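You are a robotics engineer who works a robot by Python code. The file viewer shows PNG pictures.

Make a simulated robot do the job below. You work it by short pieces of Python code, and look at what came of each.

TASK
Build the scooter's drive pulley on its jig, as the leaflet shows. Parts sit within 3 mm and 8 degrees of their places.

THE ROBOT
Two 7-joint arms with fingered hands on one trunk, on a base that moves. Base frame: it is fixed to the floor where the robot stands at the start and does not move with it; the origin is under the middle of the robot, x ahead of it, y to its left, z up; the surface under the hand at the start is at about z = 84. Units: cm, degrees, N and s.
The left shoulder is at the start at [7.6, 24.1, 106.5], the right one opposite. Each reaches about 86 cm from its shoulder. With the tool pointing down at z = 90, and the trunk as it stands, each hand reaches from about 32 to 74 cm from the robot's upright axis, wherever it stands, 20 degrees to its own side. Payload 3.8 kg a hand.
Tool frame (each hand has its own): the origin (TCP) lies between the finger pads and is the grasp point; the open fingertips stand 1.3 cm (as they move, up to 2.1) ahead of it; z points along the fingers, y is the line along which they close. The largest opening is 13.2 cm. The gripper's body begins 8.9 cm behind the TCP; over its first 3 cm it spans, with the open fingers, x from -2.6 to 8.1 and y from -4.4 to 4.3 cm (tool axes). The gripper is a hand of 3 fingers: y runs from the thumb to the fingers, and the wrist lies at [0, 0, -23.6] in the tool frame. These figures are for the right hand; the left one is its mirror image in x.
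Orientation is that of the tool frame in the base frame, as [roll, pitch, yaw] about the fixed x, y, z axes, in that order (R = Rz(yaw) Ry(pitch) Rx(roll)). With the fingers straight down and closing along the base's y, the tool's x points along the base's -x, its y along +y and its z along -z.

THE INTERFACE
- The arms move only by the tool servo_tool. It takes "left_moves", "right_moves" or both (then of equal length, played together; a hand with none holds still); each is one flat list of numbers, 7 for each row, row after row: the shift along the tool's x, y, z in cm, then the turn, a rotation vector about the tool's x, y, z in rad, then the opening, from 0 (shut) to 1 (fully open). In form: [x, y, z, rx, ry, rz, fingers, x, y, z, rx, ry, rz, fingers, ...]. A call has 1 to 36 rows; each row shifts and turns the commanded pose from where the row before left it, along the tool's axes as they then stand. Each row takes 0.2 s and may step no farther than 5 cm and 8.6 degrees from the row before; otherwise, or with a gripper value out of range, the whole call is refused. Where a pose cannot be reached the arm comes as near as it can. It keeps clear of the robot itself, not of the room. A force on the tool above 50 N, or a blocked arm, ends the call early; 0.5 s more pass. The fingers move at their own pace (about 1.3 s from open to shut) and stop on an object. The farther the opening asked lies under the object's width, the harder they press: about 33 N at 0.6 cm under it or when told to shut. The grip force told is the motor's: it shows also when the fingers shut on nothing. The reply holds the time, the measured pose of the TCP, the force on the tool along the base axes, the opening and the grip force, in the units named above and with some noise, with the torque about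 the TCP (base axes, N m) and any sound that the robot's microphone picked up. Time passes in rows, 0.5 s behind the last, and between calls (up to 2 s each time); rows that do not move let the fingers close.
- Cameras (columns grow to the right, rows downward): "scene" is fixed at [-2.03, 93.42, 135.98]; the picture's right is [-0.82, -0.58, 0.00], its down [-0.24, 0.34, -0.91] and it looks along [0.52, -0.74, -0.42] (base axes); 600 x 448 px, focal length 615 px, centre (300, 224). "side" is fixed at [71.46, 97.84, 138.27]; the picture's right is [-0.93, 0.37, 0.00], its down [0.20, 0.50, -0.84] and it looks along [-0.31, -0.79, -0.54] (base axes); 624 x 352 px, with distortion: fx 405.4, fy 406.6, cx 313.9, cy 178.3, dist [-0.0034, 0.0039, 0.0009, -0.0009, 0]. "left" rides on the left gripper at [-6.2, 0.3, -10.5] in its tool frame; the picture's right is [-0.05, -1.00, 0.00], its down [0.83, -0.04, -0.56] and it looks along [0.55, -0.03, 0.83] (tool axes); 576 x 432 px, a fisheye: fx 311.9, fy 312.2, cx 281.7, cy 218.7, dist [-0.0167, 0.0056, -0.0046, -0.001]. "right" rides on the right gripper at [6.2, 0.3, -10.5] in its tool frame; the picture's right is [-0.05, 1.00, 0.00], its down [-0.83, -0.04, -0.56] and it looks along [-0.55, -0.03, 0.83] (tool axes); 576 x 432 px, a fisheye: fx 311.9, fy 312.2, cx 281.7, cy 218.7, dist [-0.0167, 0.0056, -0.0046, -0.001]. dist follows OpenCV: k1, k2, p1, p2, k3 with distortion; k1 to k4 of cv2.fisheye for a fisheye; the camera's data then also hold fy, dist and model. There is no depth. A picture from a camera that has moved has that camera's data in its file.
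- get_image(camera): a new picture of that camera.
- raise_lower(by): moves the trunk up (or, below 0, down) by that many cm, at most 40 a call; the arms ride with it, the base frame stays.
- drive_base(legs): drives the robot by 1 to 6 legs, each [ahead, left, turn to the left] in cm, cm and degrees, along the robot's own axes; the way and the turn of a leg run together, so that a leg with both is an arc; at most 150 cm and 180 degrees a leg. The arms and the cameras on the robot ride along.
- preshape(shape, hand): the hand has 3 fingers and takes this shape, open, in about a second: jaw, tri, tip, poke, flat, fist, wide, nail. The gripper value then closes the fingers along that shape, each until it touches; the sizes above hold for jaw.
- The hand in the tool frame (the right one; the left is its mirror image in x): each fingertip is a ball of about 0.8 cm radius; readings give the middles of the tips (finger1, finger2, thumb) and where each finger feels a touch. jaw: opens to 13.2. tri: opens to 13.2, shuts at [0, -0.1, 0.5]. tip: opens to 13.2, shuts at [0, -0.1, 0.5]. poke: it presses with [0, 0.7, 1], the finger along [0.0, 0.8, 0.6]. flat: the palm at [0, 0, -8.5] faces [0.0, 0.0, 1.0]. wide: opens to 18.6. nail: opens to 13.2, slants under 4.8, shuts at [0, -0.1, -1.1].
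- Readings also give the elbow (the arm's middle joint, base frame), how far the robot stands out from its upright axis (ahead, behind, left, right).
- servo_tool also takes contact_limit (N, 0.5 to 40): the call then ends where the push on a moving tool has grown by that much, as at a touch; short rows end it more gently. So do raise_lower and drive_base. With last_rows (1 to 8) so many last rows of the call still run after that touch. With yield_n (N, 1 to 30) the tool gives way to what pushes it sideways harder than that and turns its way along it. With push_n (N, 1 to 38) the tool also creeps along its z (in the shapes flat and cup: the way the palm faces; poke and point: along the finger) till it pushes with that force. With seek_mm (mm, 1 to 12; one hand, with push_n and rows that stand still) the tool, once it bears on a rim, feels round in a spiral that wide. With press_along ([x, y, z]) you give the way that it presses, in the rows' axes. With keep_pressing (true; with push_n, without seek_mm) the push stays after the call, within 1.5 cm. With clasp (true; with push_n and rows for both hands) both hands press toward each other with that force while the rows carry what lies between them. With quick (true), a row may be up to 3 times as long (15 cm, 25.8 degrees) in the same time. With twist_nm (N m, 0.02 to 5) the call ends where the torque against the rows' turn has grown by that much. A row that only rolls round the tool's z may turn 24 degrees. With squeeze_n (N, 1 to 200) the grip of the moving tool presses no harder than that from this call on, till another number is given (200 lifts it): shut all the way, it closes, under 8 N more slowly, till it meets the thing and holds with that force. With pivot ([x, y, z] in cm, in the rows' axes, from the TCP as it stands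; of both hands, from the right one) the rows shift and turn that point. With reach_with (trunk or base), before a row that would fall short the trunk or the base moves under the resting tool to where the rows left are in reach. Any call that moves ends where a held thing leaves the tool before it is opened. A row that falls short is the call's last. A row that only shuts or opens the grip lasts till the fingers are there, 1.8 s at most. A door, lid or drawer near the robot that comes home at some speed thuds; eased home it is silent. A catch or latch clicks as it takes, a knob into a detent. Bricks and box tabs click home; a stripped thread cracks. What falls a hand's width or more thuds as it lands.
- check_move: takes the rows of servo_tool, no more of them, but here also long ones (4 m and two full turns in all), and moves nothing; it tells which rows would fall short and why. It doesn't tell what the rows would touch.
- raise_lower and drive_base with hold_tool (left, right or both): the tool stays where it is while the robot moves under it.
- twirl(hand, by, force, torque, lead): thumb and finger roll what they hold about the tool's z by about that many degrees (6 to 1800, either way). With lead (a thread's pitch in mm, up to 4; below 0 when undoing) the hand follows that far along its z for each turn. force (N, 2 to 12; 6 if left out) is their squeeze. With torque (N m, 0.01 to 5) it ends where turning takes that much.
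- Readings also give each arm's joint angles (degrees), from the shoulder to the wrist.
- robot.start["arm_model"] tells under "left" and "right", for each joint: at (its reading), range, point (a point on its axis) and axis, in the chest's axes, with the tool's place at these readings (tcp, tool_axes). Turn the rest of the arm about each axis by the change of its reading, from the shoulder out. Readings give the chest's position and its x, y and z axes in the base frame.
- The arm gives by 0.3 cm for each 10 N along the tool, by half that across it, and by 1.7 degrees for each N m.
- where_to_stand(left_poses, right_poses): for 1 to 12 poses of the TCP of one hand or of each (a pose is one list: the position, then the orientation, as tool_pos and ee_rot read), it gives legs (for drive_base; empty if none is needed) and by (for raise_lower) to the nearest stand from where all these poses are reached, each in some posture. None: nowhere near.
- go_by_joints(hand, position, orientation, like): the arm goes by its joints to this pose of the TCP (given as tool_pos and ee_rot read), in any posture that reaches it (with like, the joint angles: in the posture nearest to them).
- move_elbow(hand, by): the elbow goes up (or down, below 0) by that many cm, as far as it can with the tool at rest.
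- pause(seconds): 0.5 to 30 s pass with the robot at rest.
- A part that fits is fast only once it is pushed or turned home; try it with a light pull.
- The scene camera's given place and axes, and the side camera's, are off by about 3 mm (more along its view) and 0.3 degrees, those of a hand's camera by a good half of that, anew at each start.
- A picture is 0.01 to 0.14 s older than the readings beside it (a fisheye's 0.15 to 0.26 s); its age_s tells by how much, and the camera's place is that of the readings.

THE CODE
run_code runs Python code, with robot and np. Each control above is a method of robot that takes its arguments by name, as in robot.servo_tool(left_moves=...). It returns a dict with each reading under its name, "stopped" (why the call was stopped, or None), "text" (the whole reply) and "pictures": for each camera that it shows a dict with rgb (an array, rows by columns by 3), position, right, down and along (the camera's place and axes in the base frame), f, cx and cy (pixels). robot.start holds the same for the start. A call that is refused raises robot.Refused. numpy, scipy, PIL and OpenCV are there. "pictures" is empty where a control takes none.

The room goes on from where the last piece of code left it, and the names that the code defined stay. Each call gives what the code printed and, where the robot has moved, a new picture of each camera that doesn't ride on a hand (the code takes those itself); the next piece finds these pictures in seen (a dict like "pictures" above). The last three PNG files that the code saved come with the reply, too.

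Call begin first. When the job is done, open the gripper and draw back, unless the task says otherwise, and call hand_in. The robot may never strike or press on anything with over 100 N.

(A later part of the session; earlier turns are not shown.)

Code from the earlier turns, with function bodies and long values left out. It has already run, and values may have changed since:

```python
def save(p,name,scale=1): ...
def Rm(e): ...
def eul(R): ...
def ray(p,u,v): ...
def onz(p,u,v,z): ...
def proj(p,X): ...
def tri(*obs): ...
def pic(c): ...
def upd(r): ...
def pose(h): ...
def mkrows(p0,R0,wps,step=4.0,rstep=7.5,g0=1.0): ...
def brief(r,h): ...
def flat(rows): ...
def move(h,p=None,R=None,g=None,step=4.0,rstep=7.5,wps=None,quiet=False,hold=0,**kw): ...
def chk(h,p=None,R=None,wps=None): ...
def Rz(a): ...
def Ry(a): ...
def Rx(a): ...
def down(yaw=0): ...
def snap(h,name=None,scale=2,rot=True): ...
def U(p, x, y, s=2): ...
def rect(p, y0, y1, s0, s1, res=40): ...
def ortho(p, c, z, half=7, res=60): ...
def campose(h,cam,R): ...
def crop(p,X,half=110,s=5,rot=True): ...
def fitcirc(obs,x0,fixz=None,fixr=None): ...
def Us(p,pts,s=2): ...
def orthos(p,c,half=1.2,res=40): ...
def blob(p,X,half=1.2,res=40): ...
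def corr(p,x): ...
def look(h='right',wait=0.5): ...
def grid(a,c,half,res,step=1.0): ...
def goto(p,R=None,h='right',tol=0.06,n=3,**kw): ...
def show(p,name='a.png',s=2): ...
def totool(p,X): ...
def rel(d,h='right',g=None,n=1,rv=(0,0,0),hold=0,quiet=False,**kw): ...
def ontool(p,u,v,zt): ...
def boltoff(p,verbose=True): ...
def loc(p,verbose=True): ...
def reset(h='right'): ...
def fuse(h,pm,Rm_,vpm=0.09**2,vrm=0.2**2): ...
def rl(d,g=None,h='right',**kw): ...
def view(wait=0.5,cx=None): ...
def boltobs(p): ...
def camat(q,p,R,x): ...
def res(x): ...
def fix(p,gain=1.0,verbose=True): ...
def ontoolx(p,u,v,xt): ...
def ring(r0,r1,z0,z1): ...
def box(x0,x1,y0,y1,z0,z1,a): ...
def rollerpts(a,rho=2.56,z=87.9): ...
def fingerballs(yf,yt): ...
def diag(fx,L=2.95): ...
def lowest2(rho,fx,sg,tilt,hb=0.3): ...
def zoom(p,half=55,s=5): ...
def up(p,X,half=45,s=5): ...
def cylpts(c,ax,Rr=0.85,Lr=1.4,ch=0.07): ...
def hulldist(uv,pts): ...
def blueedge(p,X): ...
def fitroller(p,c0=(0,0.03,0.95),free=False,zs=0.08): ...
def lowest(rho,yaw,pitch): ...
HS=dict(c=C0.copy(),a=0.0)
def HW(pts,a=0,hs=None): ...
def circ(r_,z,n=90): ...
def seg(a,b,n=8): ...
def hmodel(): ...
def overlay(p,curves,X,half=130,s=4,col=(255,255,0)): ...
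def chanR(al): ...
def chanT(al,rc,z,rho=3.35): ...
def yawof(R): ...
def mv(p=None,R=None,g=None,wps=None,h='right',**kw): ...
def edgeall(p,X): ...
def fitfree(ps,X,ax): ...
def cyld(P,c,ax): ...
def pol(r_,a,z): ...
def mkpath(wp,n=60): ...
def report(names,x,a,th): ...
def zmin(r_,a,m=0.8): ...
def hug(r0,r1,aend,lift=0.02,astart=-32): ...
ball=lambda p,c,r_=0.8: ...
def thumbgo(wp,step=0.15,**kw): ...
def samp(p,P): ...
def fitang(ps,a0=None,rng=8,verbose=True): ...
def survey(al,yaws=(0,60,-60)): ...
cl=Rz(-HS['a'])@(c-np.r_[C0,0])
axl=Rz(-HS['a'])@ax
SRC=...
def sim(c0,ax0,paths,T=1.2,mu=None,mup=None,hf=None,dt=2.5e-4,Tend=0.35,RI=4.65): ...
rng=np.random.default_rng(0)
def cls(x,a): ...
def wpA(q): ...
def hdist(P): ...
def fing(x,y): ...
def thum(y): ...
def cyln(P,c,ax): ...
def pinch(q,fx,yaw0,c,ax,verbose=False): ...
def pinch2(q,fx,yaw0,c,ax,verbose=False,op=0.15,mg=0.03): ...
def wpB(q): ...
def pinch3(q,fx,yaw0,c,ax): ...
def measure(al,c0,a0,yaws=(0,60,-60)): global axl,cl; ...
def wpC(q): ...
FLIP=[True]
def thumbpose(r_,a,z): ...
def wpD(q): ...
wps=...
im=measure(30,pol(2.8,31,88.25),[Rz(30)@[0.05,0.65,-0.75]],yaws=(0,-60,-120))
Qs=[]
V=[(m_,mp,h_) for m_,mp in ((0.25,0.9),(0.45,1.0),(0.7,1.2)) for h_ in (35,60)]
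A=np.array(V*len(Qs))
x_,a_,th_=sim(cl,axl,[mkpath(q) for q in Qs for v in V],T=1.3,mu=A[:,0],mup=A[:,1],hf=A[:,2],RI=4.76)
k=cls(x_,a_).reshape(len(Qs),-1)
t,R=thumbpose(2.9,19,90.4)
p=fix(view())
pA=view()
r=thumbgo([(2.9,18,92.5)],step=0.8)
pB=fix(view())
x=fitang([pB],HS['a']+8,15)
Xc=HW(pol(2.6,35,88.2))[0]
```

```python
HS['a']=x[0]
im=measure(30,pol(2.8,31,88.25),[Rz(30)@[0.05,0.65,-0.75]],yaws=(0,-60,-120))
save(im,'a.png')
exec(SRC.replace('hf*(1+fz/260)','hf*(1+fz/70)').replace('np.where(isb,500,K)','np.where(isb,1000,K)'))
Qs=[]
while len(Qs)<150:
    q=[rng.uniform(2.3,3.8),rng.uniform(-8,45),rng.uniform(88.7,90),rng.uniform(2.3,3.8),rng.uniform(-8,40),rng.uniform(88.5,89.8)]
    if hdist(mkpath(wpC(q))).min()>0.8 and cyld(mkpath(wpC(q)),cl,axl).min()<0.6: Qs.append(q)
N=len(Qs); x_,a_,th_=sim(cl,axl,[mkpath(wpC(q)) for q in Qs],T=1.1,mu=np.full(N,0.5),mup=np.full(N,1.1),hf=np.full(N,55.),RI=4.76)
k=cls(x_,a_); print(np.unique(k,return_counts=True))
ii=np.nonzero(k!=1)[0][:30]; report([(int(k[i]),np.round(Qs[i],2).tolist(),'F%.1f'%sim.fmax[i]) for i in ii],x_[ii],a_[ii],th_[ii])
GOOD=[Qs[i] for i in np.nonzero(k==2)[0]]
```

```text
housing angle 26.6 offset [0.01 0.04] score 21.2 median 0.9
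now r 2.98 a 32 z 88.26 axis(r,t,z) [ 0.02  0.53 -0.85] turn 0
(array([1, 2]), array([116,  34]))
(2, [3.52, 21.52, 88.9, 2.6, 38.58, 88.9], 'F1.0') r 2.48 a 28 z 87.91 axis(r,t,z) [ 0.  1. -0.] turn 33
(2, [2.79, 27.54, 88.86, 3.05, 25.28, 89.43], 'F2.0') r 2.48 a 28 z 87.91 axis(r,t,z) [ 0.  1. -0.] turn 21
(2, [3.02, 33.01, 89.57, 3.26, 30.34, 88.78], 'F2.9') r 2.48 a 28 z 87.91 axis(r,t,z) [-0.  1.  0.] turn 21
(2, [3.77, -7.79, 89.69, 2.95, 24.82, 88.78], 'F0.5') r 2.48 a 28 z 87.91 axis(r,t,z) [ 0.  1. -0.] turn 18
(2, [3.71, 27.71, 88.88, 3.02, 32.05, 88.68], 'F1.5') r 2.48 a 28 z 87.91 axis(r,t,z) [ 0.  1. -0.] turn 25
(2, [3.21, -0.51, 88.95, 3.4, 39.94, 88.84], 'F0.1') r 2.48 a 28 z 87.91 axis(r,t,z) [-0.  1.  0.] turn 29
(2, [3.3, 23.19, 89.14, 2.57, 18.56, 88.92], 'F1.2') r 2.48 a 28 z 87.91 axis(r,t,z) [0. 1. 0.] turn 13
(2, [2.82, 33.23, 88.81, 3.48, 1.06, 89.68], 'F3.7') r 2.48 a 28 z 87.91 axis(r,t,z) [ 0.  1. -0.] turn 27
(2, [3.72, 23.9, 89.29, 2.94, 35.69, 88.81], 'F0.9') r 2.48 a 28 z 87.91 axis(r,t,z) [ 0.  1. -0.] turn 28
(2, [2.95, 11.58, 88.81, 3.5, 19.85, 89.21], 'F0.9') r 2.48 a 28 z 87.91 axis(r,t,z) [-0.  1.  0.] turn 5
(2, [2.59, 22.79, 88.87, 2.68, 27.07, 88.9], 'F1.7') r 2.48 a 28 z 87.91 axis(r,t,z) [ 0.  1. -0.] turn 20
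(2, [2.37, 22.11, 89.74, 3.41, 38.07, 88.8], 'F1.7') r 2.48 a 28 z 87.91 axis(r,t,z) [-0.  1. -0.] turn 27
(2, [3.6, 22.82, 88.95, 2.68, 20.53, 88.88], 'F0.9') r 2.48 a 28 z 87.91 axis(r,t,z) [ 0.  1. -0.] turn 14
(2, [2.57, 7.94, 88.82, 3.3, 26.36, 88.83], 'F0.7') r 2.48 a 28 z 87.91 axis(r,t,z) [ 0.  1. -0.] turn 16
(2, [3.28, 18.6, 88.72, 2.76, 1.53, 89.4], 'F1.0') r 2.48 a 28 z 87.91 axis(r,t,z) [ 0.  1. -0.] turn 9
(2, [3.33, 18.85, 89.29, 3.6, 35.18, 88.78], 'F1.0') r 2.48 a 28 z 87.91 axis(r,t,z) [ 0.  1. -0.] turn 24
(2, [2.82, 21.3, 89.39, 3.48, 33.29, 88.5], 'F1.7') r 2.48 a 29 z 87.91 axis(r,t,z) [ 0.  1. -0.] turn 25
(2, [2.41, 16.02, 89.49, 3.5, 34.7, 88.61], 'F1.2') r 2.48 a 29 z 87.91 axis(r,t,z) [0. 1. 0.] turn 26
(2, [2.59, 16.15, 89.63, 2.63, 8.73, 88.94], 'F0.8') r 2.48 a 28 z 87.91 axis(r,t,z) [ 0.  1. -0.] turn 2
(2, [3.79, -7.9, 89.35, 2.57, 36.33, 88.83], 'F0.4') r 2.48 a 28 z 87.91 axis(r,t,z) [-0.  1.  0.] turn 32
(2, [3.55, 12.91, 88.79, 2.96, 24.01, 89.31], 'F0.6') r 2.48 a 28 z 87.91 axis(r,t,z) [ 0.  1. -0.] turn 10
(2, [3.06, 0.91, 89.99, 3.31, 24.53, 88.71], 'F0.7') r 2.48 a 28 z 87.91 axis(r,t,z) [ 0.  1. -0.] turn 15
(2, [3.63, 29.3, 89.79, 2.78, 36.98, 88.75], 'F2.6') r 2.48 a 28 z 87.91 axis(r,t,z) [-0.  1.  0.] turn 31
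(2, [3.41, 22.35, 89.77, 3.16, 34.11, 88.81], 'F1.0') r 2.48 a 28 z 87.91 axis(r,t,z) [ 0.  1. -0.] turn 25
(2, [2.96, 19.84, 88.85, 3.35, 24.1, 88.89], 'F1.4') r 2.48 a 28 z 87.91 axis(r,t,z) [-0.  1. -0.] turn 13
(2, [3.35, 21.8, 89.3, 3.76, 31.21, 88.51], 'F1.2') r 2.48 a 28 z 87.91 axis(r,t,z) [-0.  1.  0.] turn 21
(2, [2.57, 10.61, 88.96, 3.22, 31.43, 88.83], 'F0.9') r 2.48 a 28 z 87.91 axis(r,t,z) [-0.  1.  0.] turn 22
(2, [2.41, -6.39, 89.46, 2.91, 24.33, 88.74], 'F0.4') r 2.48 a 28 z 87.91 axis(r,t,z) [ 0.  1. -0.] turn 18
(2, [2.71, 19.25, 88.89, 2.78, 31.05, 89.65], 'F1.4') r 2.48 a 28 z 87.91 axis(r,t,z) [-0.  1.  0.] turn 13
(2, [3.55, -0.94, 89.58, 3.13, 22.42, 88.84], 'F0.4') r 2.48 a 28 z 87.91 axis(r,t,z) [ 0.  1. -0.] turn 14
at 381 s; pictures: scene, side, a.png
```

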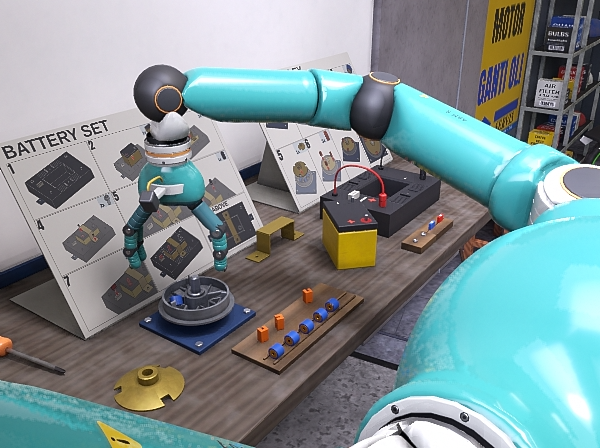

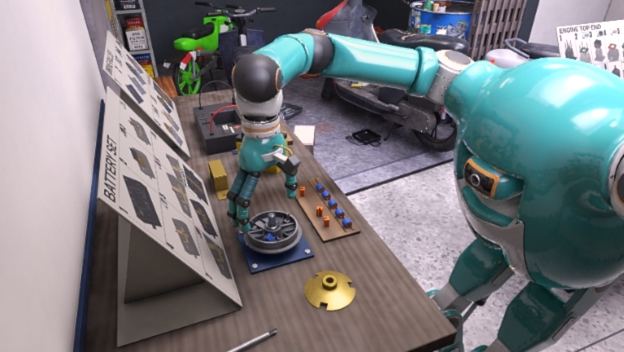

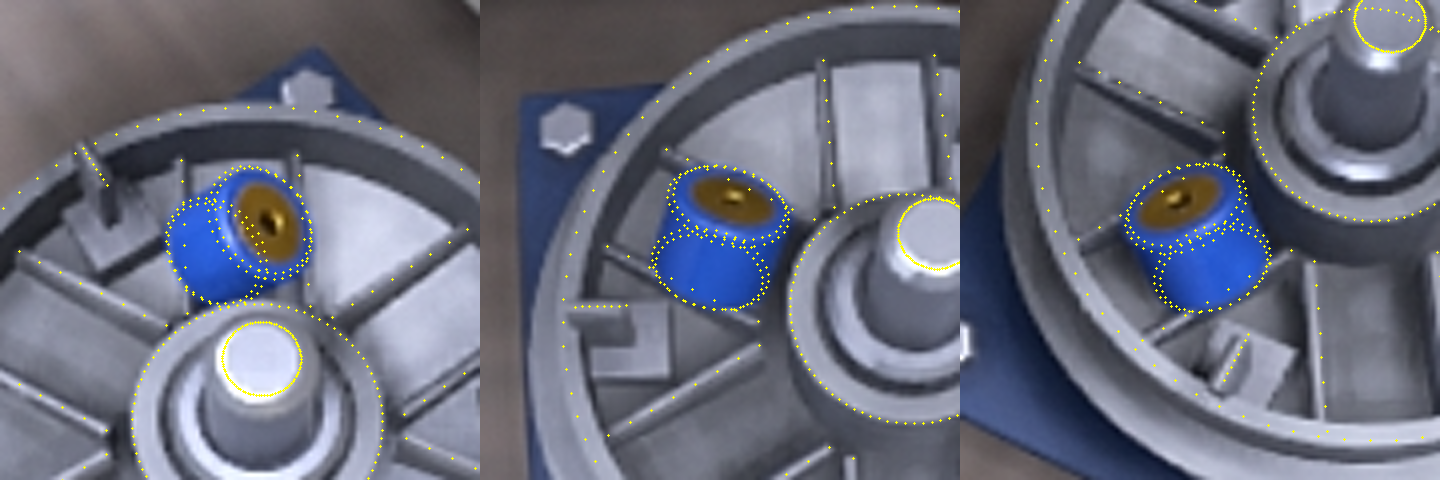

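```python
Qs=[]
for r_ in (2.7,3.0):
    for a0,a1 in ((19,7),(16,5),(13,4),(10,4),(16,9),(12,8),(8,8),(4,10)):
        Qs.append([(r_,a0,90.2),(r_,a0,89.75),(r_,a1,88.8),(r_,a1,90.0)])
        Qs.append([(r_,a0,90.2),(r_,a0,89.75),(r_,a1,88.8),(r_,a1+7,88.8),(r_,a1+5,90.0)])
V=[(m_,mp,h_) for m_,mp in ((0.2,1.0),(0.4,1.2)) for h_ in (55,1000)]
A=np.array(V*len(Qs))
x_,a_,th_=sim(cl,axl,[mkpath(q) for q in Qs for v in V],T=1.3,mu=A[:,0],mup=A[:,1],hf=A[:,2],RI=4.76)
k=cls(x_,a_).reshape(len(Qs),-1)
for q,kk,t_,f in zip(Qs,k,th_.reshape(len(Qs),-1),sim.fmax.reshape(len(Qs),-1)): print(q[1:-1],kk,t_.round(),f.round(1))
```

```text
[(2.7, 19, 89.75), (2.7, 7, 88.8)] [2 2 2 2] [2. 0. 2. 0.] [0.6 0.7 0.7 0.7]
[(2.7, 19, 89.75), (2.7, 7, 88.8), (2.7, 14, 88.8)] [2 1 2 1] [9. 0. 9. 0.] [0.7 1.6 0.7 1.6]
[(2.7, 16, 89.75), (2.7, 5, 88.8)] [2 2 2 2] [0. 0. 0. 0.] [0.3 0.3 0.4 0.4]
[(2.7, 16, 89.75), (2.7, 5, 88.8), (2.7, 12, 88.8)] [2 1 2 1] [6. 0. 6. 0.] [0.3 1.2 0.5 1.2]
[(2.7, 13, 89.75), (2.7, 4, 88.8)] [2 2 1 1] [0. 0. 0. 0.] [0.2 0.2 0.3 0.3]
[(2.7, 13, 89.75), (2.7, 4, 88.8), (2.7, 11, 88.8)] [2 1 2 2] [6. 0. 6. 0.] [0.2 0.9 0.3 0.9]
[(2.7, 10, 89.75), (2.7, 4, 88.8)] [2 2 1 1] [0. 0. 0. 0.] [0.2 0.2 0.3 0.3]
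[(2.7, 10, 89.75), (2.7, 4, 88.8), (2.7, 11, 88.8)] [2 1 2 1] [6. 0. 6. 0.] [0.2 0.9 0.3 1. ]
[(2.7, 16, 89.75), (2.7, 9, 88.8)] [2 2 2 2] [3. 0. 3. 0.] [0.6 0.8 0.7 0.8]
[(2.7, 16, 89.75), (2.7, 9, 88.8), (2.7, 16, 88.8)] [2 1 2 1] [11.  0. 10.  0.] [0.7 2.  0.8 2. ]
[(2.7, 12, 89.75), (2.7, 8, 88.8)] [2 2 2 2] [2. 0. 2. 0.] [0.5 0.5 0.6 0.6]
[(2.7, 12, 89.75), (2.7, 8, 88.8), (2.7, 15, 88.8)] [2 1 2 1] [10.  0. 10.  0.] [0.5 1.8 0.6 1.8]
[(2.7, 8, 89.75), (2.7, 8, 88.8)] [2 2 2 2] [2. 0. 3. 0.] [0.4 0.5 0.5 0.6]
[(2.7, 8, 89.75), (2.7, 8, 88.8), (2.7, 15, 88.8)] [2 1 2 1] [9. 0. 9. 0.] [0.4 1.8 0.6 1.8]
[(2.7, 4, 89.75), (2.7, 10, 88.8)] [2 1 2 1] [5. 0. 4. 0.] [0.5 0.9 0.5 0.9]
[(2.7, 4, 89.75), (2.7, 10, 88.8), (2.7, 17, 88.8)] [2 1 2 1] [12.  0. 12.  0.] [0.5 2.2 0.6 2.2]
[(3.0, 19, 89.75), (3.0, 7, 88.8)] [2 2 2 2] [0. 0. 0. 0.] [0.4 0.4 0.4 0.4]
[(3.0, 19, 89.75), (3.0, 7, 88.8), (3.0, 14, 88.8)] [2 1 2 2] [6. 0. 6. 0.] [0.4 1.1 0.4 1.2]
[(3.0, 16, 89.75), (3.0, 5, 88.8)] [1 1 1 1] [0. 0. 0. 0.] [0.1 0.1 0.3 0.3]
[(3.0, 16, 89.75), (3.0, 5, 88.8), (3.0, 12, 88.8)] [2 2 1 2] [4. 0. 5. 0.] [0.2 0.7 0.3 0.7]
[(3.0, 13, 89.75), (3.0, 4, 88.8)] [1 1 1 1] [0. 0. 0. 0.] [0.1 0.1 0.2 0.2]
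[(3.0, 13, 89.75), (3.0, 4, 88.8), (3.0, 11, 88.8)] [2 2 1 2] [4. 0. 5. 0.] [0.1 0.5 0.2 0.5]
[(3.0, 10, 89.75), (3.0, 4, 88.8)] [1 1 1 1] [0. 0. 0. 0.] [0.1 0.1 0.2 0.2]
[(3.0, 10, 89.75), (3.0, 4, 88.8), (3.0, 11, 88.8)] [2 2 1 2] [4. 0. 4. 0.] [0.1 0.5 0.2 0.5]
[(3.0, 16, 89.75), (3.0, 9, 88.8)] [2 2 2 2] [1. 0. 1. 0.] [0.5 0.5 0.6 0.6]
[(3.0, 16, 89.75), (3.0, 9, 88.8), (3.0, 16, 88.8)] [2 1 2 1] [8. 0. 8. 0.] [0.5 1.6 0.6 1.6]
[(3.0, 12, 89.75), (3.0, 8, 88.8)] [2 2 2 2] [0. 0. 1. 0.] [0.4 0.4 0.5 0.5]
[(3.0, 12, 89.75), (3.0, 8, 88.8), (3.0, 15, 88.8)] [2 1 2 2] [7. 0. 7. 0.] [0.4 1.4 0.6 1.4]
[(3.0, 8, 89.75), (3.0, 8, 88.8)] [2 2 1 1] [0. 0. 1. 0.] [0.3 0.3 0.5 0.5]
[(3.0, 8, 89.75), (3.0, 8, 88.8), (3.0, 15, 88.8)] [2 1 2 2] [7. 0. 7. 0.] [0.4 1.4 0.6 1.4]
[(3.0, 4, 89.75), (3.0, 10, 88.8)] [2 2 2 2] [2. 0. 3. 0.] [0.4 0.4 0.5 0.6]
[(3.0, 4, 89.75), (3.0, 10, 88.8), (3.0, 17, 88.8)] [2 1 2 2] [9. 0. 9. 0.] [0.4 1.9 0.6 1.9]
at 381 s; pictures: none, as the robot has not moved
```

```python
t,R=thumbpose(2.9,13,93.5); r=mv(t,R,step=2)
t,R=thumbpose(2.9,13,90.3); r=mv(t,R,step=1)
p=fix(view()); x=fitang([p])
r=thumbgo([(2.9,13,89.75),(2.9,8.5,88.82)],step=0.12,contact_limit=4); print(r.get('right_touch'))
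pA=view()
r=thumbgo([(2.9,8.5,89.8)],step=0.2); r=thumbgo([(2.9,8,92.5)],step=0.8)
pB=fix(view()); x=fitang([pB],HS['a']+3,15)
Xc=HW(pol(2.6,35,88.2))[0]
save(np.hstack([crop(q,Xc,80,4) for q in (pA,pB)]),'a.png')
```

```text
est [53.54 43.68 94.43] read [53.56, 43.64, 94.39] [175.2, 10.0, -127.9] F [0.2, 0.6, 0.9] w 10.49 gf 0.1 stop None
est [53.55 43.66 91.25] read [53.59, 43.57, 91.26] [175.3, 10.0, -128.0] F [-1.1, 0.8, -0.4] w 10.49 gf 0.1 stop None
bolts seen off by [[0.03, 0.15]]
housing angle 26.7 offset [-0.08 -0.01] score 23.5 median 0.9
est [53.98 43.87 89.75] read [54.04, 43.87, 89.69] [175.1, 9.9, -132.8] F [0.7, -2.2, 1.2] w 10.58 gf 0.0 stop None
[None, None, [0.24, -5.69, 0.87]]
est [53.97 43.88 90.74] read [53.93, 43.95, 90.69] [174.9, 10.0, -132.8] F [0.1, 0.0, -0.6] w 10.57 gf 0.0 stop None
est [54.02 43.92 93.42] read [53.99, 44.08, 93.26] [174.9, 9.9, -133.4] F [0.2, 0.4, 0.0] w 10.57 gf 0.0 stop None
bolts seen off by [[0.09, -0.01]]
housing angle 28.0 offset [-0.01 -0.01] score 24.2 median 0.7
at 393 s; pictures: scene, side, a.png
```

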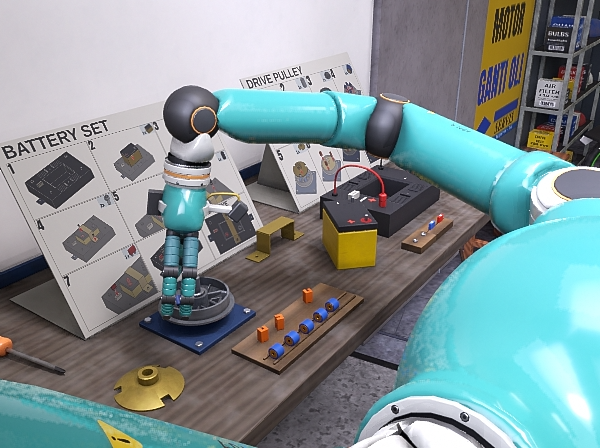

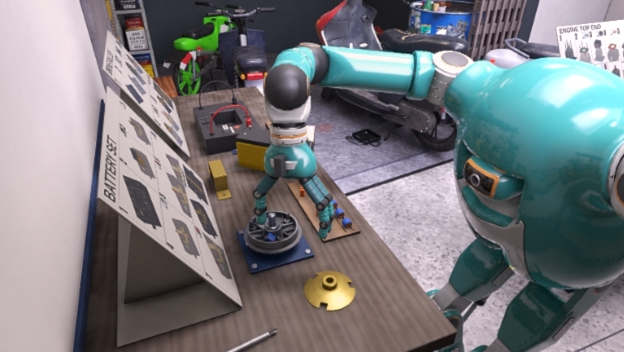

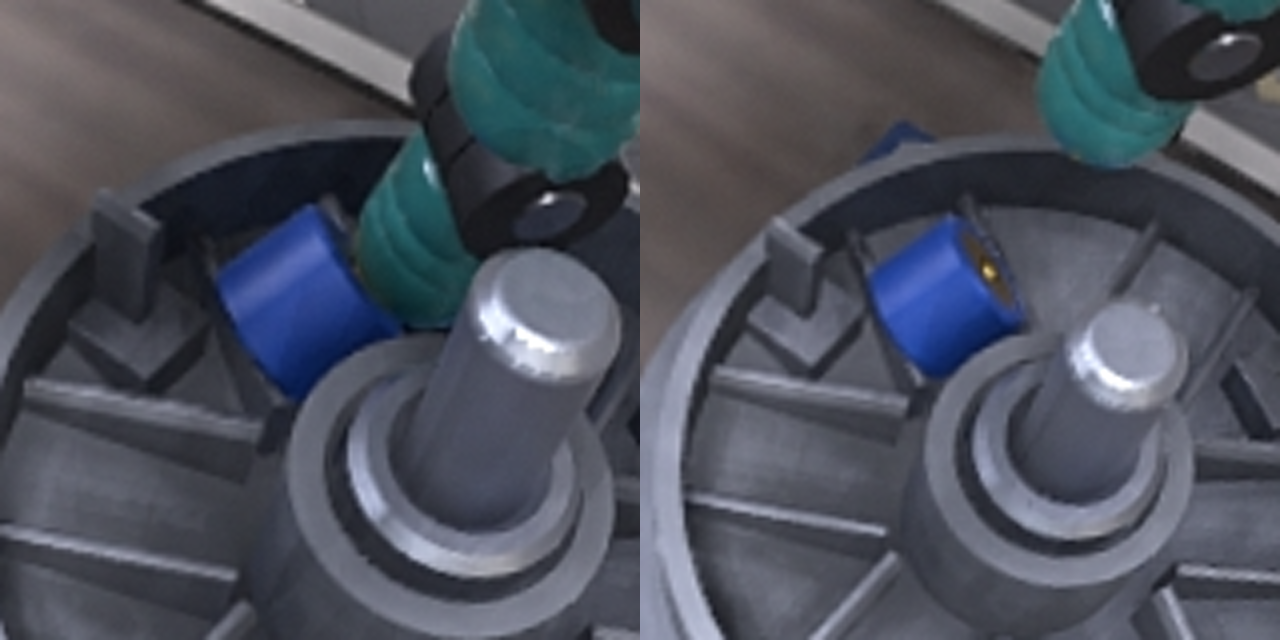

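```python
HS['a']=x[0]
im=measure(30,pol(2.8,31,88.25),[Rz(30)@[0.05,0.75,-0.65],Rz(30)@[0.0,0.95,-0.3]],yaws=(0,-60,-120))
save(im,'a.png'); print((Rz(-30)@cl).round(2),(Rz(-30)@axl).round(2))
p=view(); save(overlay(p,hmodel(),HW(cl)[0],50,9),'b.png')
```

```text
housing angle 28.0 offset [-0.01  0.07] score 21.4 median 0.9
now r 2.88 a 34 z 88.25 axis(r,t,z) [ 0.07  0.75 -0.66] turn 0
[ 2.87  0.22 88.25] [ 0.02  0.75 -0.66]
at 401 s; pictures: scene, side, a.png, b.png
```

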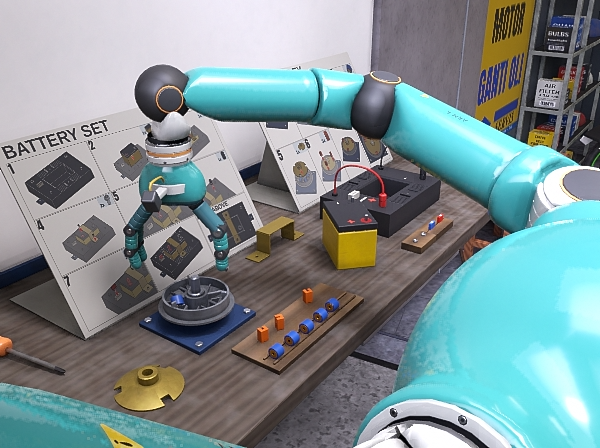

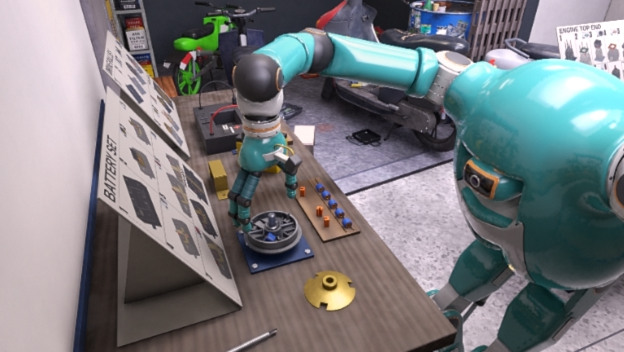

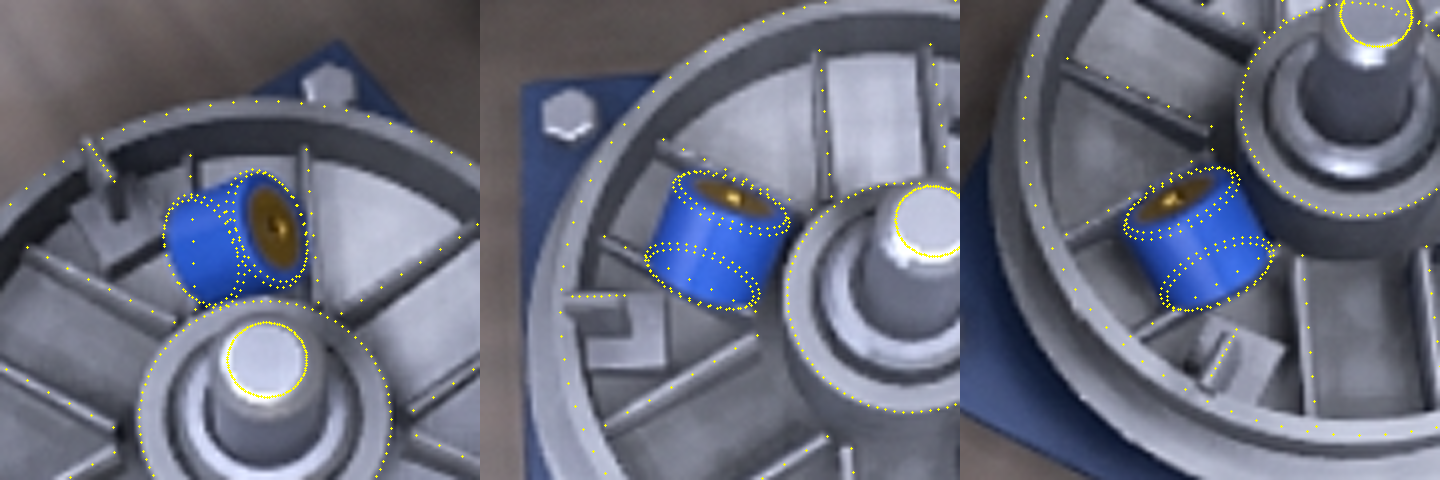

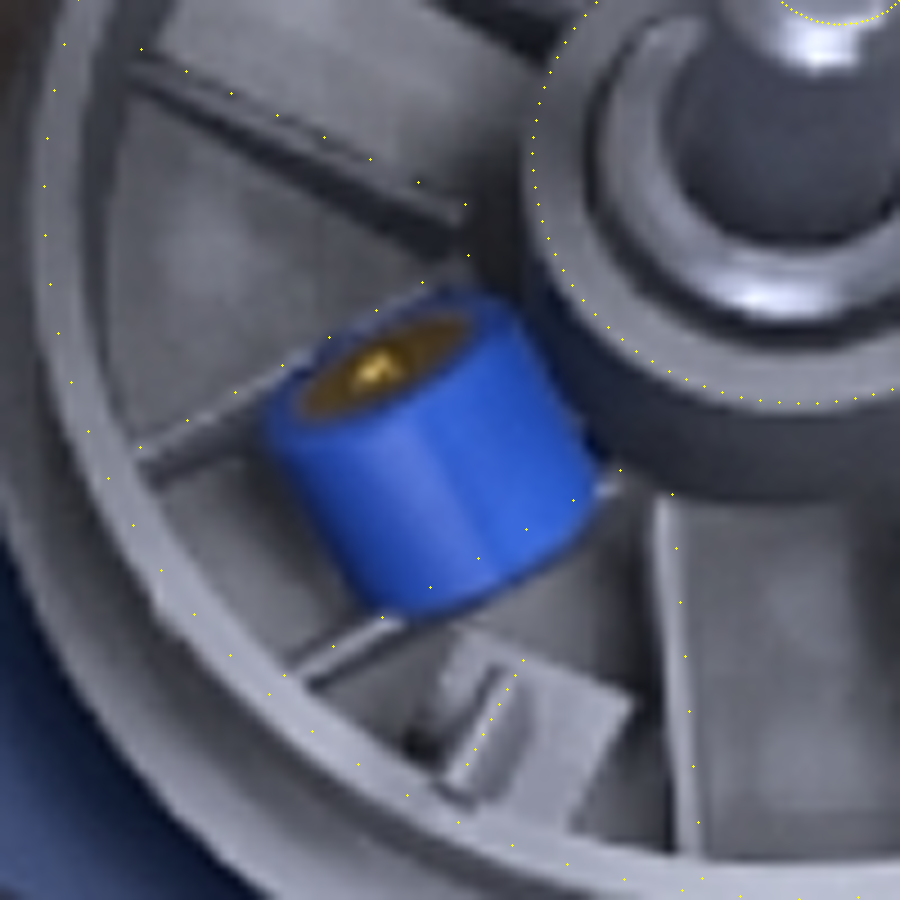

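```python
Qs=[]
for r_ in (2.7,3.0,3.3):
    for wp in ([(14,89.6),(14,88.8)],[(18,89.7),(14,88.8)],[(22,89.9),(16,88.8)],[(26,90.0),(20,88.8)],[(30,90.1),(24,88.8)],[(30,90.1),(30,88.8)],[(4,88.8),(16,88.8)],[(10,89.3),(20,88.8)],[(36,90.15),(22,89.7),(20,88.8)]):
        Qs.append([(r_,wp[0][0],90.4)]+[(r_,*w) for w in wp]+[(r_,wp[-1][0]-1,90.2)])
V=[(m_,mp,h_) for m_,mp in ((0.2,1.0),(0.4,1.2)) for h_ in (55,200)]
A=np.array(V*len(Qs))
x_,a_,th_=sim(cl+[0,0,0.02]-0.06*np.array(pol(1,cl[1]*0+34,0)),axl,[mkpath(q) for q in Qs for v in V],T=1.3,mu=A[:,0],mup=A[:,1],hf=A[:,2],RI=4.76)
k=cls(x_,a_).reshape(len(Qs),-1)
for q,kk,t_,f in zip(Qs,k,th_.reshape(len(Qs),-1),sim.fmax.reshape(len(Qs),-1)): print(q[1:-1],kk,t_.round(),f.round(1))
```

```text
[(2.7, 14, 89.6), (2.7, 14, 88.8)] [2 1 2 1] [8. 4. 8. 4.] [0.8 1.7 0.8 1.7]
[(2.7, 18, 89.7), (2.7, 14, 88.8)] [2 2 2 2] [8. 4. 8. 4.] [0.9 1.8 0.8 1.8]
[(2.7, 22, 89.9), (2.7, 16, 88.8)] [2 2 2 2] [10.  6. 10.  6.] [1.  2.4 1.  2.4]
[(2.7, 26, 90.0), (2.7, 20, 88.8)] [2 2 2 2] [14.  9. 14.  9.] [1.3 3.5 1.3 3.5]
[(2.7, 30, 90.1), (2.7, 24, 88.8)] [2 1 2 1] [18.  1. 18.  1.] [1.8 4.8 1.7 4.8]
[(2.7, 30, 90.1), (2.7, 30, 88.8)] [2 1 2 1] [24.  0. 24.  0.] [2.  7.  1.9 6. ]
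[(2.7, 4, 88.8), (2.7, 16, 88.8)] [2 1 2 1] [11.  6. 11.  6.] [0.2 0.9 0.3 0.9]
[(2.7, 10, 89.3), (2.7, 20, 88.8)] [2 1 2 1] [15. 10. 14. 10.] [0.6 2.7 0.6 2.7]
[(2.7, 36, 90.15), (2.7, 22, 89.7), (2.7, 20, 88.8)] [2 1 2 2] [14.  9. 14.  9.] [1.3 3.4 1.3 3.4]
[(3.0, 14, 89.6), (3.0, 14, 88.8)] [2 2 2 2] [6. 3. 6. 3.] [0.7 1.2 0.7 1.3]
[(3.0, 18, 89.7), (3.0, 14, 88.8)] [2 2 2 2] [6. 3. 6. 3.] [0.8 1.3 0.7 1.3]
[(3.0, 22, 89.9), (3.0, 16, 88.8)] [2 2 2 2] [8. 5. 8. 5.] [0.8 2.  0.8 2. ]
[(3.0, 26, 90.0), (3.0, 20, 88.8)] [2 2 2 2] [12. 11. 12. 11.] [1.1 3.  1.  3. ]
[(3.0, 30, 90.1), (3.0, 24, 88.8)] [2 2 2 2] [16. 14. 16. 12.] [1.3 4.4 1.3 4.4]
[(3.0, 30, 90.1), (3.0, 30, 88.8)] [2 1 2 1] [22.  0. 22.  0.] [1.7 6.8 1.7 6.8]
[(3.0, 4, 88.8), (3.0, 16, 88.8)] [2 2 2 2] [8. 5. 9. 5.] [0.2 0.6 0.2 0.6]
[(3.0, 10, 89.3), (3.0, 20, 88.8)] [2 2 2 2] [12.  9. 12.  9.] [0.6 1.6 0.6 1.7]
[(3.0, 36, 90.15), (3.0, 22, 89.7), (3.0, 20, 88.8)] [2 2 2 2] [12. 11. 12. 11.] [1.  2.8 1.  2.9]
[(3.3, 14, 89.6), (3.3, 14, 88.8)] [2 2 2 2] [4. 1. 4. 2.] [0.4 0.8 0.5 0.8]
[(3.3, 18, 89.7), (3.3, 14, 88.8)] [2 2 2 2] [4. 1. 4. 1.] [0.5 0.9 0.5 0.9]
[(3.3, 22, 89.9), (3.3, 16, 88.8)] [2 2 2 2] [6. 4. 6. 4.] [0.6 1.3 0.6 1.4]
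[(3.3, 26, 90.0), (3.3, 20, 88.8)] [2 2 2 2] [10. 11. 10.  9.] [0.7 2.6 0.8 2.4]
[(3.3, 30, 90.1), (3.3, 24, 88.8)] [2 1 2 1] [14.  6. 14.  5.] [1.7 4.  1.5 4. ]
[(3.3, 30, 90.1), (3.3, 30, 88.8)] [2 1 2 2] [20.  0. 20.  0.] [3.4 5.1 3.4 5.1]
[(3.3, 4, 88.8), (3.3, 16, 88.8)] [2 2 1 2] [6. 4. 7. 4.] [0.1 0.6 0.1 0.5]
[(3.3, 10, 89.3), (3.3, 20, 88.8)] [2 2 2 2] [10.  7. 10.  7.] [0.3 1.  0.4 1.2]
[(3.3, 36, 90.15), (3.3, 22, 89.7), (3.3, 20, 88.8)] [2 2 2 2] [10. 10. 10. 10.] [0.6 2.4 0.7 2.3]
at 401 s; pictures: none, as the robot has not moved
```

```python
t,R=thumbpose(3.1,20,93.5); r=mv(t,R,step=2)
t,R=thumbpose(3.1,20,90.4); r=mv(t,R,step=1)
p=fix(view()); x=fitang([p])
r=thumbgo([(3.1,20,89.8),(3.1,15,88.85)],step=0.1,contact_limit=5); print(r.get('right_touch'))
pA=view()
r=thumbgo([(3.1,14,89.8)],step=0.2); r=thumbgo([(3.1,14,92.5)],step=0.8)
pB=fix(view()); x=fitang([pB],HS['a']+3,15); HS['a']=x[0]
Xc=HW(pol(2.6,35,88.2))[0]
save(np.hstack([crop(q,Xc,80,4) for q in (pA,pB)]),'a.png')
```

```text
est [52.92 43.4  94.42] read [53.0, 43.39, 94.35] [175.0, 9.8, -119.9] F [0.6, 0.1, -0.1] w 10.58 gf 0.1 stop None
est [52.92 43.37 91.35] read [52.99, 43.3, 91.37] [174.9, 9.7, -119.9] F [0.5, -0.3, 0.3] w 10.58 gf 0.0 stop None
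bolts seen off by [[-0.0, 0.09]]
housing angle 28.2 offset [-0.07 -0.  ] score 24.5 median 0.7
est [53.37 43.68 89.79] read [53.45, 43.8, 89.77] [175.5, 10.0, -124.5] F [1.0, -1.3, 1.7] w 10.59 gf 0.0 stop None
[None, None, [0.11, -5.61, 0.92]]
est [53.45 43.72 90.75] read [53.39, 43.81, 90.76] [174.8, 10.2, -126.1] F [0.1, 0.1, 0.7] w 10.5 gf 0.1 stop None
est [53.46 43.72 93.44] read [53.51, 43.82, 93.43] [174.9, 10.3, -126.1] F [0.2, 0.1, 0.3] w 10.5 gf 0.0 stop None
bolts seen off by [[-0.06, -0.02]]
housing angle 34.5 offset [-0.04  0.08] score 23.9 median 0.9
at 414 s; pictures: scene, side, a.png
```

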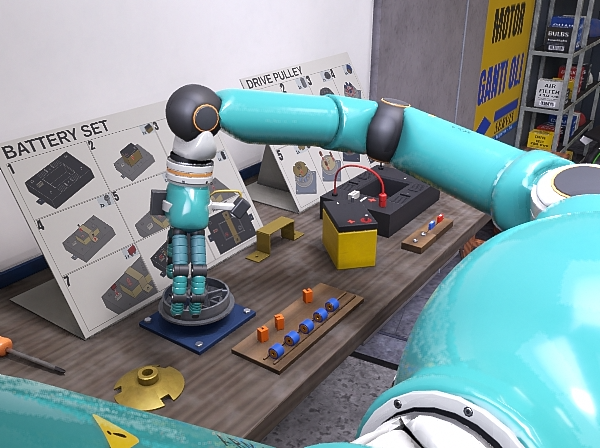

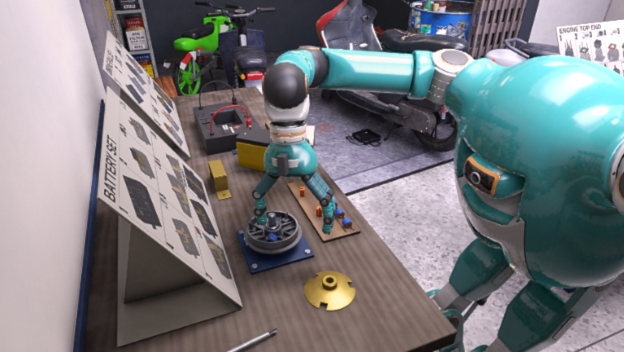

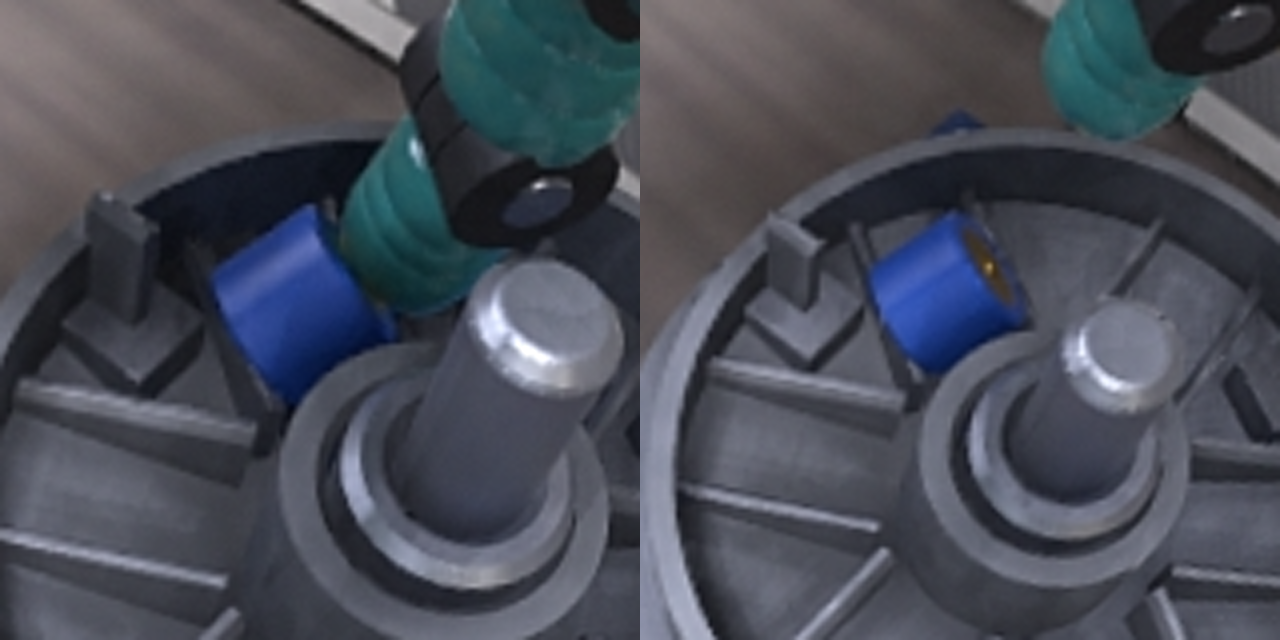

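```python
S2_=SRC.replace('hf*(1+fz/260)','hf*(1+fz/70)').replace('np.where(isb,500,K)','np.where(isb,1000,K)').replace('K=1500.','K=4000.').replace('dt=2.5e-4','dt=2e-4')
S2_=S2_.replace('0.07','0.03').replace('.07','.03').replace('1.77','1.73')
S2_=S2_.replace("seg([1.95,sg*0.91,87.88],[4.5,sg*0.91,87.88],18)@Rz(a).T for a,sg in ((30,1),(30,-1),(-30,1),(-30,-1))","seg([1.95,sg*o,87.93],[4.5,sg*o,87.93],22)@Rz(a).T for a,sg,o in ((30,1,.84),(30,-1,.84),(30,1,.98),(30,-1,.98))")
S2_=S2_.replace("np.full(len(WP),.08)","np.r_[np.full(88,.03),np.full(len(WP)-88,.08)]")
S2_=S2_.replace("add(np.where(z<87.88,0.15-np.abs(q),-1),","add(np.where((z<87.99)&(87.99-z<=0.13-np.abs(q)),87.99-z,-1),lambda i,j:np.c_[0.*i,0.*i,1.+0*i])\n        add(np.where(87.99-z>0.13-np.abs(q),0.13-np.abs(q),-1),")
exec(S2_)
cs=np.array(pol(2.85,34,88.3)); axs=Rz(30)@np.array([0.02,0.75,-0.66])
Qs=[[(3.1,20,90.4),(3.1,20,89.8),(3.1,15,88.85),(3.1,14,90)]]
V=[(m_,1.1,h_) for m_ in (0.15,0.25,0.35,0.5) for h_ in (55,150)]; A=np.array(V)
x_,a_,th_=sim(cs,axs,[mkpath(Qs[0])]*len(V),T=1.2,mu=A[:,0],mup=A[:,1],hf=A[:,2],RI=4.7); report(V,x_,a_,th_)
def wpE(q):
    r0,a0,z0,r1,a1,z1,r2,a2,z2=q
    return [(r0,a0,90.3),(r0,a0,z0),(r1,a1,z1),(r2,a2,z2),(r2,a2,90.3)]
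Qs=[]
while len(Qs)<160:
    q=[rng.uniform(2.0,3.8),rng.uniform(-8,45),rng.uniform(88.4,90.2),rng.uniform(2.3,3.8),rng.uniform(-2,40),rng.uniform(88.4,90.1),rng.uniform(2.3,3.8),rng.uniform(0,40),rng.uniform(88.5,90)]
    P=mkpath(wpE(q))
    if hdist(P).min()>0.8 and 0.1<cyld(P,cs,axs).min()<0.65: Qs.append(q)
N=len(Qs); x_,a_,th_=sim(cs,axs,[mkpath(wpE(q)) for q in Qs],T=1.3,mu=np.full(N,0.4),mup=np.full(N,1.1),hf=np.full(N,80.),RI=4.7)
k=cls(x_,a_); print(np.unique(k,return_counts=True))
ii=np.nonzero(k!=1)[0][:30]; report([(int(k[i]),np.round(Qs[i],2).tolist(),'F%.1f'%sim.fmax[i]) for i in ii],x_[ii],a_[ii],th_[ii])
GOOD=[Qs[i] for i in np.nonzero(k==2)[0]]
```

```text
(0.15, 1.1, 55) r 2.74 a 33 z 88.25 axis(r,t,z) [ 0.03  0.68 -0.73] turn 8
(0.15, 1.1, 150) r 2.75 a 34 z 88.27 axis(r,t,z) [ 0.05  0.76 -0.65] turn 5
(0.25, 1.1, 55) r 2.75 a 33 z 88.26 axis(r,t,z) [ 0.04  0.71 -0.7 ] turn 7
(0.25, 1.1, 150) r 2.78 a 33 z 88.26 axis(r,t,z) [ 0.04  0.71 -0.7 ] turn 4
(0.35, 1.1, 55) r 2.75 a 33 z 88.26 axis(r,t,z) [ 0.04  0.71 -0.7 ] turn 7
(0.35, 1.1, 150) r 2.77 a 33 z 88.26 axis(r,t,z) [ 0.04  0.71 -0.7 ] turn 4
(0.5, 1.1, 55) r 2.75 a 33 z 88.26 axis(r,t,z) [ 0.04  0.71 -0.7 ] turn 7
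(0.5, 1.1, 150) r 2.77 a 33 z 88.26 axis(r,t,z) [ 0.04  0.72 -0.7 ] turn 4
(array([1, 2]), array([156,   4]))
(2, [2.54, 3.47, 89.01, 3.49, 23.06, 88.93, 3.55, 22.05, 89.49], 'F0.4') r 2.46 a 28 z 87.91 axis(r,t,z) [ 0.  1. -0.] turn 11
(2, [3.63, 20.87, 88.82, 3.33, 17.6, 88.87, 3.57, 18.66, 89.66], 'F0.8') r 2.46 a 32 z 87.91 axis(r,t,z) [ 0.  1. -0.] turn 9
(2, [3.55, 2.22, 88.76, 3.07, 4.81, 89.94, 3.63, 20.38, 88.77], 'F0.8') r 2.46 a 29 z 87.91 axis(r,t,z) [-0.  1.  0.] turn 9
(2, [2.64, 18.25, 88.73, 3.48, 29.39, 89.38, 3.32, 13.36, 89.49], 'F1.6') r 2.46 a 28 z 87.91 axis(r,t,z) [-0.  1.  0.] turn 16
at 414 s; pictures: none, as the robot has not moved
```

```python
def zm(r_,a,m=0.82):
    zs=np.arange(88.2,90,0.01); d=hdist(np.array([pol(r_,a,z) for z in zs])); return zs[np.argmax(d>=m)]
Qs=[];nm=[]
for r0,r1 in ((3.4,3.4),(3.6,3.6),(3.75,3.75),(3.75,3.3),(3.2,3.75)):
    for aend in (14,20,26):
        A_=np.arange(2,aend+.1,2.); Rs=np.linspace(r0,r1,len(A_))
        Qs.append([(r0,2,89.8)]+[(r_,a,zm(r_,a)) for r_,a in zip(Rs,A_)]+[(r1,aend-3,90.0)]); nm.append(('hug',r0,r1,aend))
for r_ in (3.5,3.65,3.78):
    for a0,a1 in ((18,18),(22,22),(26,20),(16,24)):
        Qs.append([(r_,a0,90.2),(r_,a0,89.5),(r_,a1,zm(r_,a1)),(r_,a1-2,90)]); nm.append(('press',r_,a0,a1))
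V=[(m_,1.1,h_) for m_ in (0.2,0.35,0.5) for h_ in (55,120)]; A=np.array(V*len(Qs))
x_,a_,th_=sim(cs,axs,[mkpath(q) for q in Qs for v in V],T=1.3,mu=A[:,0],mup=A[:,1],hf=A[:,2],RI=4.7)
k=cls(x_,a_).reshape(len(Qs),-1)
for q,kk,t_,f in zip(nm,k,th_.reshape(len(Qs),-1),sim.fmax.reshape(len(Qs),-1)): print(q,kk,t_.round(),f.round(1))
```

```text
('hug', 3.4, 3.4, 14) [1 1 1 1 1 1] [6. 5. 6. 5. 6. 5.] [0.1 0.5 0.1 0.5 0.1 0.5]
('hug', 3.4, 3.4, 20) [1 1 1 1 1 1] [12. 11. 12. 11. 12. 11.] [0.3 0.6 0.3 0.6 0.2 0.6]
('hug', 3.4, 3.4, 26) [1 2 1 2 1 1] [20. 18. 20. 18. 20. 19.] [0.6 0.9 0.5 0.9 0.5 0.9]
('hug', 3.6, 3.6, 14) [1 1 1 1 1 1] [7. 4. 7. 4. 7. 4.] [0.  0.  0.  0.2 0.  0.2]
('hug', 3.6, 3.6, 20) [1 1 1 1 1 1] [12. 10. 11.  9. 11.  9.] [0.1 0.5 0.1 0.4 0.1 0.4]
('hug', 3.6, 3.6, 26) [1 2 1 2 1 2] [18. 16. 18. 16. 18. 16.] [0.4 0.6 0.4 0.6 0.4 0.6]
('hug', 3.75, 3.75, 14) [1 1 1 1 1 1] [4. 3. 5. 4. 5. 4.] [0.  0.1 0.  0.1 0.  0.2]
('hug', 3.75, 3.75, 20) [1 1 1 1 1 1] [10.  8. 10.  9. 10.  9.] [0.1 0.3 0.1 0.3 0.1 0.3]
('hug', 3.75, 3.75, 26) [1 2 1 2 1 2] [17. 15. 17. 15. 17. 15.] [0.2 0.4 0.2 0.4 0.2 0.4]
('hug', 3.75, 3.3, 14) [1 1 1 1 1 1] [8. 5. 8. 5. 7. 5.] [0.  0.3 0.  0.3 0.1 0.4]
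('hug', 3.75, 3.3, 20) [1 1 1 1 1 1] [13. 11. 13. 11. 13. 11.] [0.1 0.7 0.  0.7 0.3 0.7]
('hug', 3.75, 3.3, 26) [2 2 2 2 1 2] [21. 19. 21. 19. 21. 19.] [0.6 0.6 0.5 0.7 0.6 0.8]
('hug', 3.2, 3.75, 14) [2 2 1 2 1 2] [3. 2. 4. 2. 5. 2.] [0.1 0.2 0.1 0.2 0.2 0.2]
('hug', 3.2, 3.75, 20) [2 2 1 2 1 2] [ 9.  8. 10.  8. 10.  8.] [0.1 0.2 0.2 0.3 0.2 0.3]
('hug', 3.2, 3.75, 26) [2 2 2 2 2 2] [16. 15. 17. 15. 17. 15.] [0.1 0.4 0.4 0.4 0.4 0.5]
('press', 3.5, 18, 18) [1 2 1 2 1 2] [8. 7. 8. 7. 8. 7.] [0.6 1.1 0.6 1.1 0.6 1.1]
('press', 3.5, 22, 22) [2 2 2 2 2 2] [12. 11. 12. 11. 13. 11.] [0.7 1.4 0.7 1.4 0.7 1.4]
('press', 3.5, 26, 20) [2 2 2 2 2 2] [10. 10. 10.  9. 10.  9.] [1.1 2.6 1.1 2.7 1.1 2.7]
('press', 3.5, 16, 24) [2 2 2 2 2 2] [15. 14. 15. 14. 15. 14.] [0.6 1.1 0.6 1.1 0.6 1.1]
('press', 3.65, 18, 18) [2 2 2 2 2 2] [7. 6. 7. 6. 7. 6.] [0.5 0.8 0.5 0.8 0.5 0.8]
('press', 3.65, 22, 22) [2 2 2 2 2 2] [11. 11. 11. 11. 11. 11.] [0.6 1.3 0.6 1.2 0.6 1.3]
('press', 3.65, 26, 20) [2 2 2 2 2 2] [9. 8. 9. 8. 9. 8.] [1.2 2.3 1.2 2.3 1.2 2.3]
('press', 3.65, 16, 24) [2 2 2 2 2 2] [14. 13. 14. 13. 14. 13.] [0.5 0.8 0.5 0.8 0.5 0.8]
('press', 3.78, 18, 18) [2 2 2 2 2 2] [6. 5. 6. 5. 6. 5.] [0.4 0.6 0.4 0.7 0.3 0.7]
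('press', 3.78, 22, 22) [2 2 2 2 2 2] [11.  9. 10.  9. 10.  9.] [0.6 1.3 0.6 1.3 0.6 1.4]
('press', 3.78, 26, 20) [2 2 2 1 2 1] [8. 7. 8. 7. 8. 7.] [1.1 1.6 1.1 1.6 1.2 1.6]
('press', 3.78, 16, 24) [2 2 2 2 2 2] [13. 12. 13. 12. 13. 12.] [0.4 0.6 0.3 0.7 0.3 0.7]
at 414 s; pictures: none, as the robot has not moved
```

```python
t,R=thumbpose(3.65,18,93.5); r=mv(t,R,step=2)
t,R=thumbpose(3.65,18,90.3); r=mv(t,R,step=1)
p=view(); x=fitang([p]); print(zm(3.65,23))
r=thumbgo([(3.65,18,89.5),(3.65,23,88.74)],step=0.1,contact_limit=5); print(r.get('right_touch'))
pA=view()
r=thumbgo([(3.65,21,89.8)],step=0.2); r=thumbgo([(3.65,21,92.5)],step=0.8)
pB=fix(view()); x=fitang([pB],HS['a']+8,15); HS['a']=x[0]
Xc=HW(pol(2.6,35,88.2))[0]
save(np.hstack([crop(q,Xc,80,4) for q in (pA,pB)]),'a.png')
```

```text
est [52.84 43.56 94.46] read [52.85, 43.54, 94.54] [174.9, 10.2, -115.7] F [0.3, 0.1, 0.0] w 10.5 gf 0.0 stop None
est [52.83 43.57 91.24] read [52.79, 43.57, 91.22] [174.9, 10.3, -115.7] F [0.9, 0.1, -0.2] w 10.5 gf 0.0 stop None
housing angle 34.5 offset [-0.01 -0.03] score 23.8 median 0.7
88.69000000000025
est [52.39 43.24 89.7 ] read [52.41, 43.12, 89.81] [175.1, 9.9, -110.5] F [0.3, -0.6, 1.5] w 10.56 gf 0.1 stop None
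[None, None, [0.11, -5.61, 0.98]]
est [52.55 43.38 90.73] read [52.48, 43.36, 90.66] [175.1, 9.9, -112.5] F [0.5, -0.1, 0.4] w 10.53 gf 0.1 stop None
est [52.54 43.41 93.44] read [52.38, 43.51, 93.44] [175.1, 10.0, -112.4] F [-0.4, -0.1, -0.6] w 10.53 gf 0.1 stop None
bolts seen off by [[-0.04, -0.02], [-0.04, 0.0]]
housing angle 45.0 offset [-0.13  0.04] score 24.4 median 1.0
at 424 s; pictures: scene, side, a.png
```

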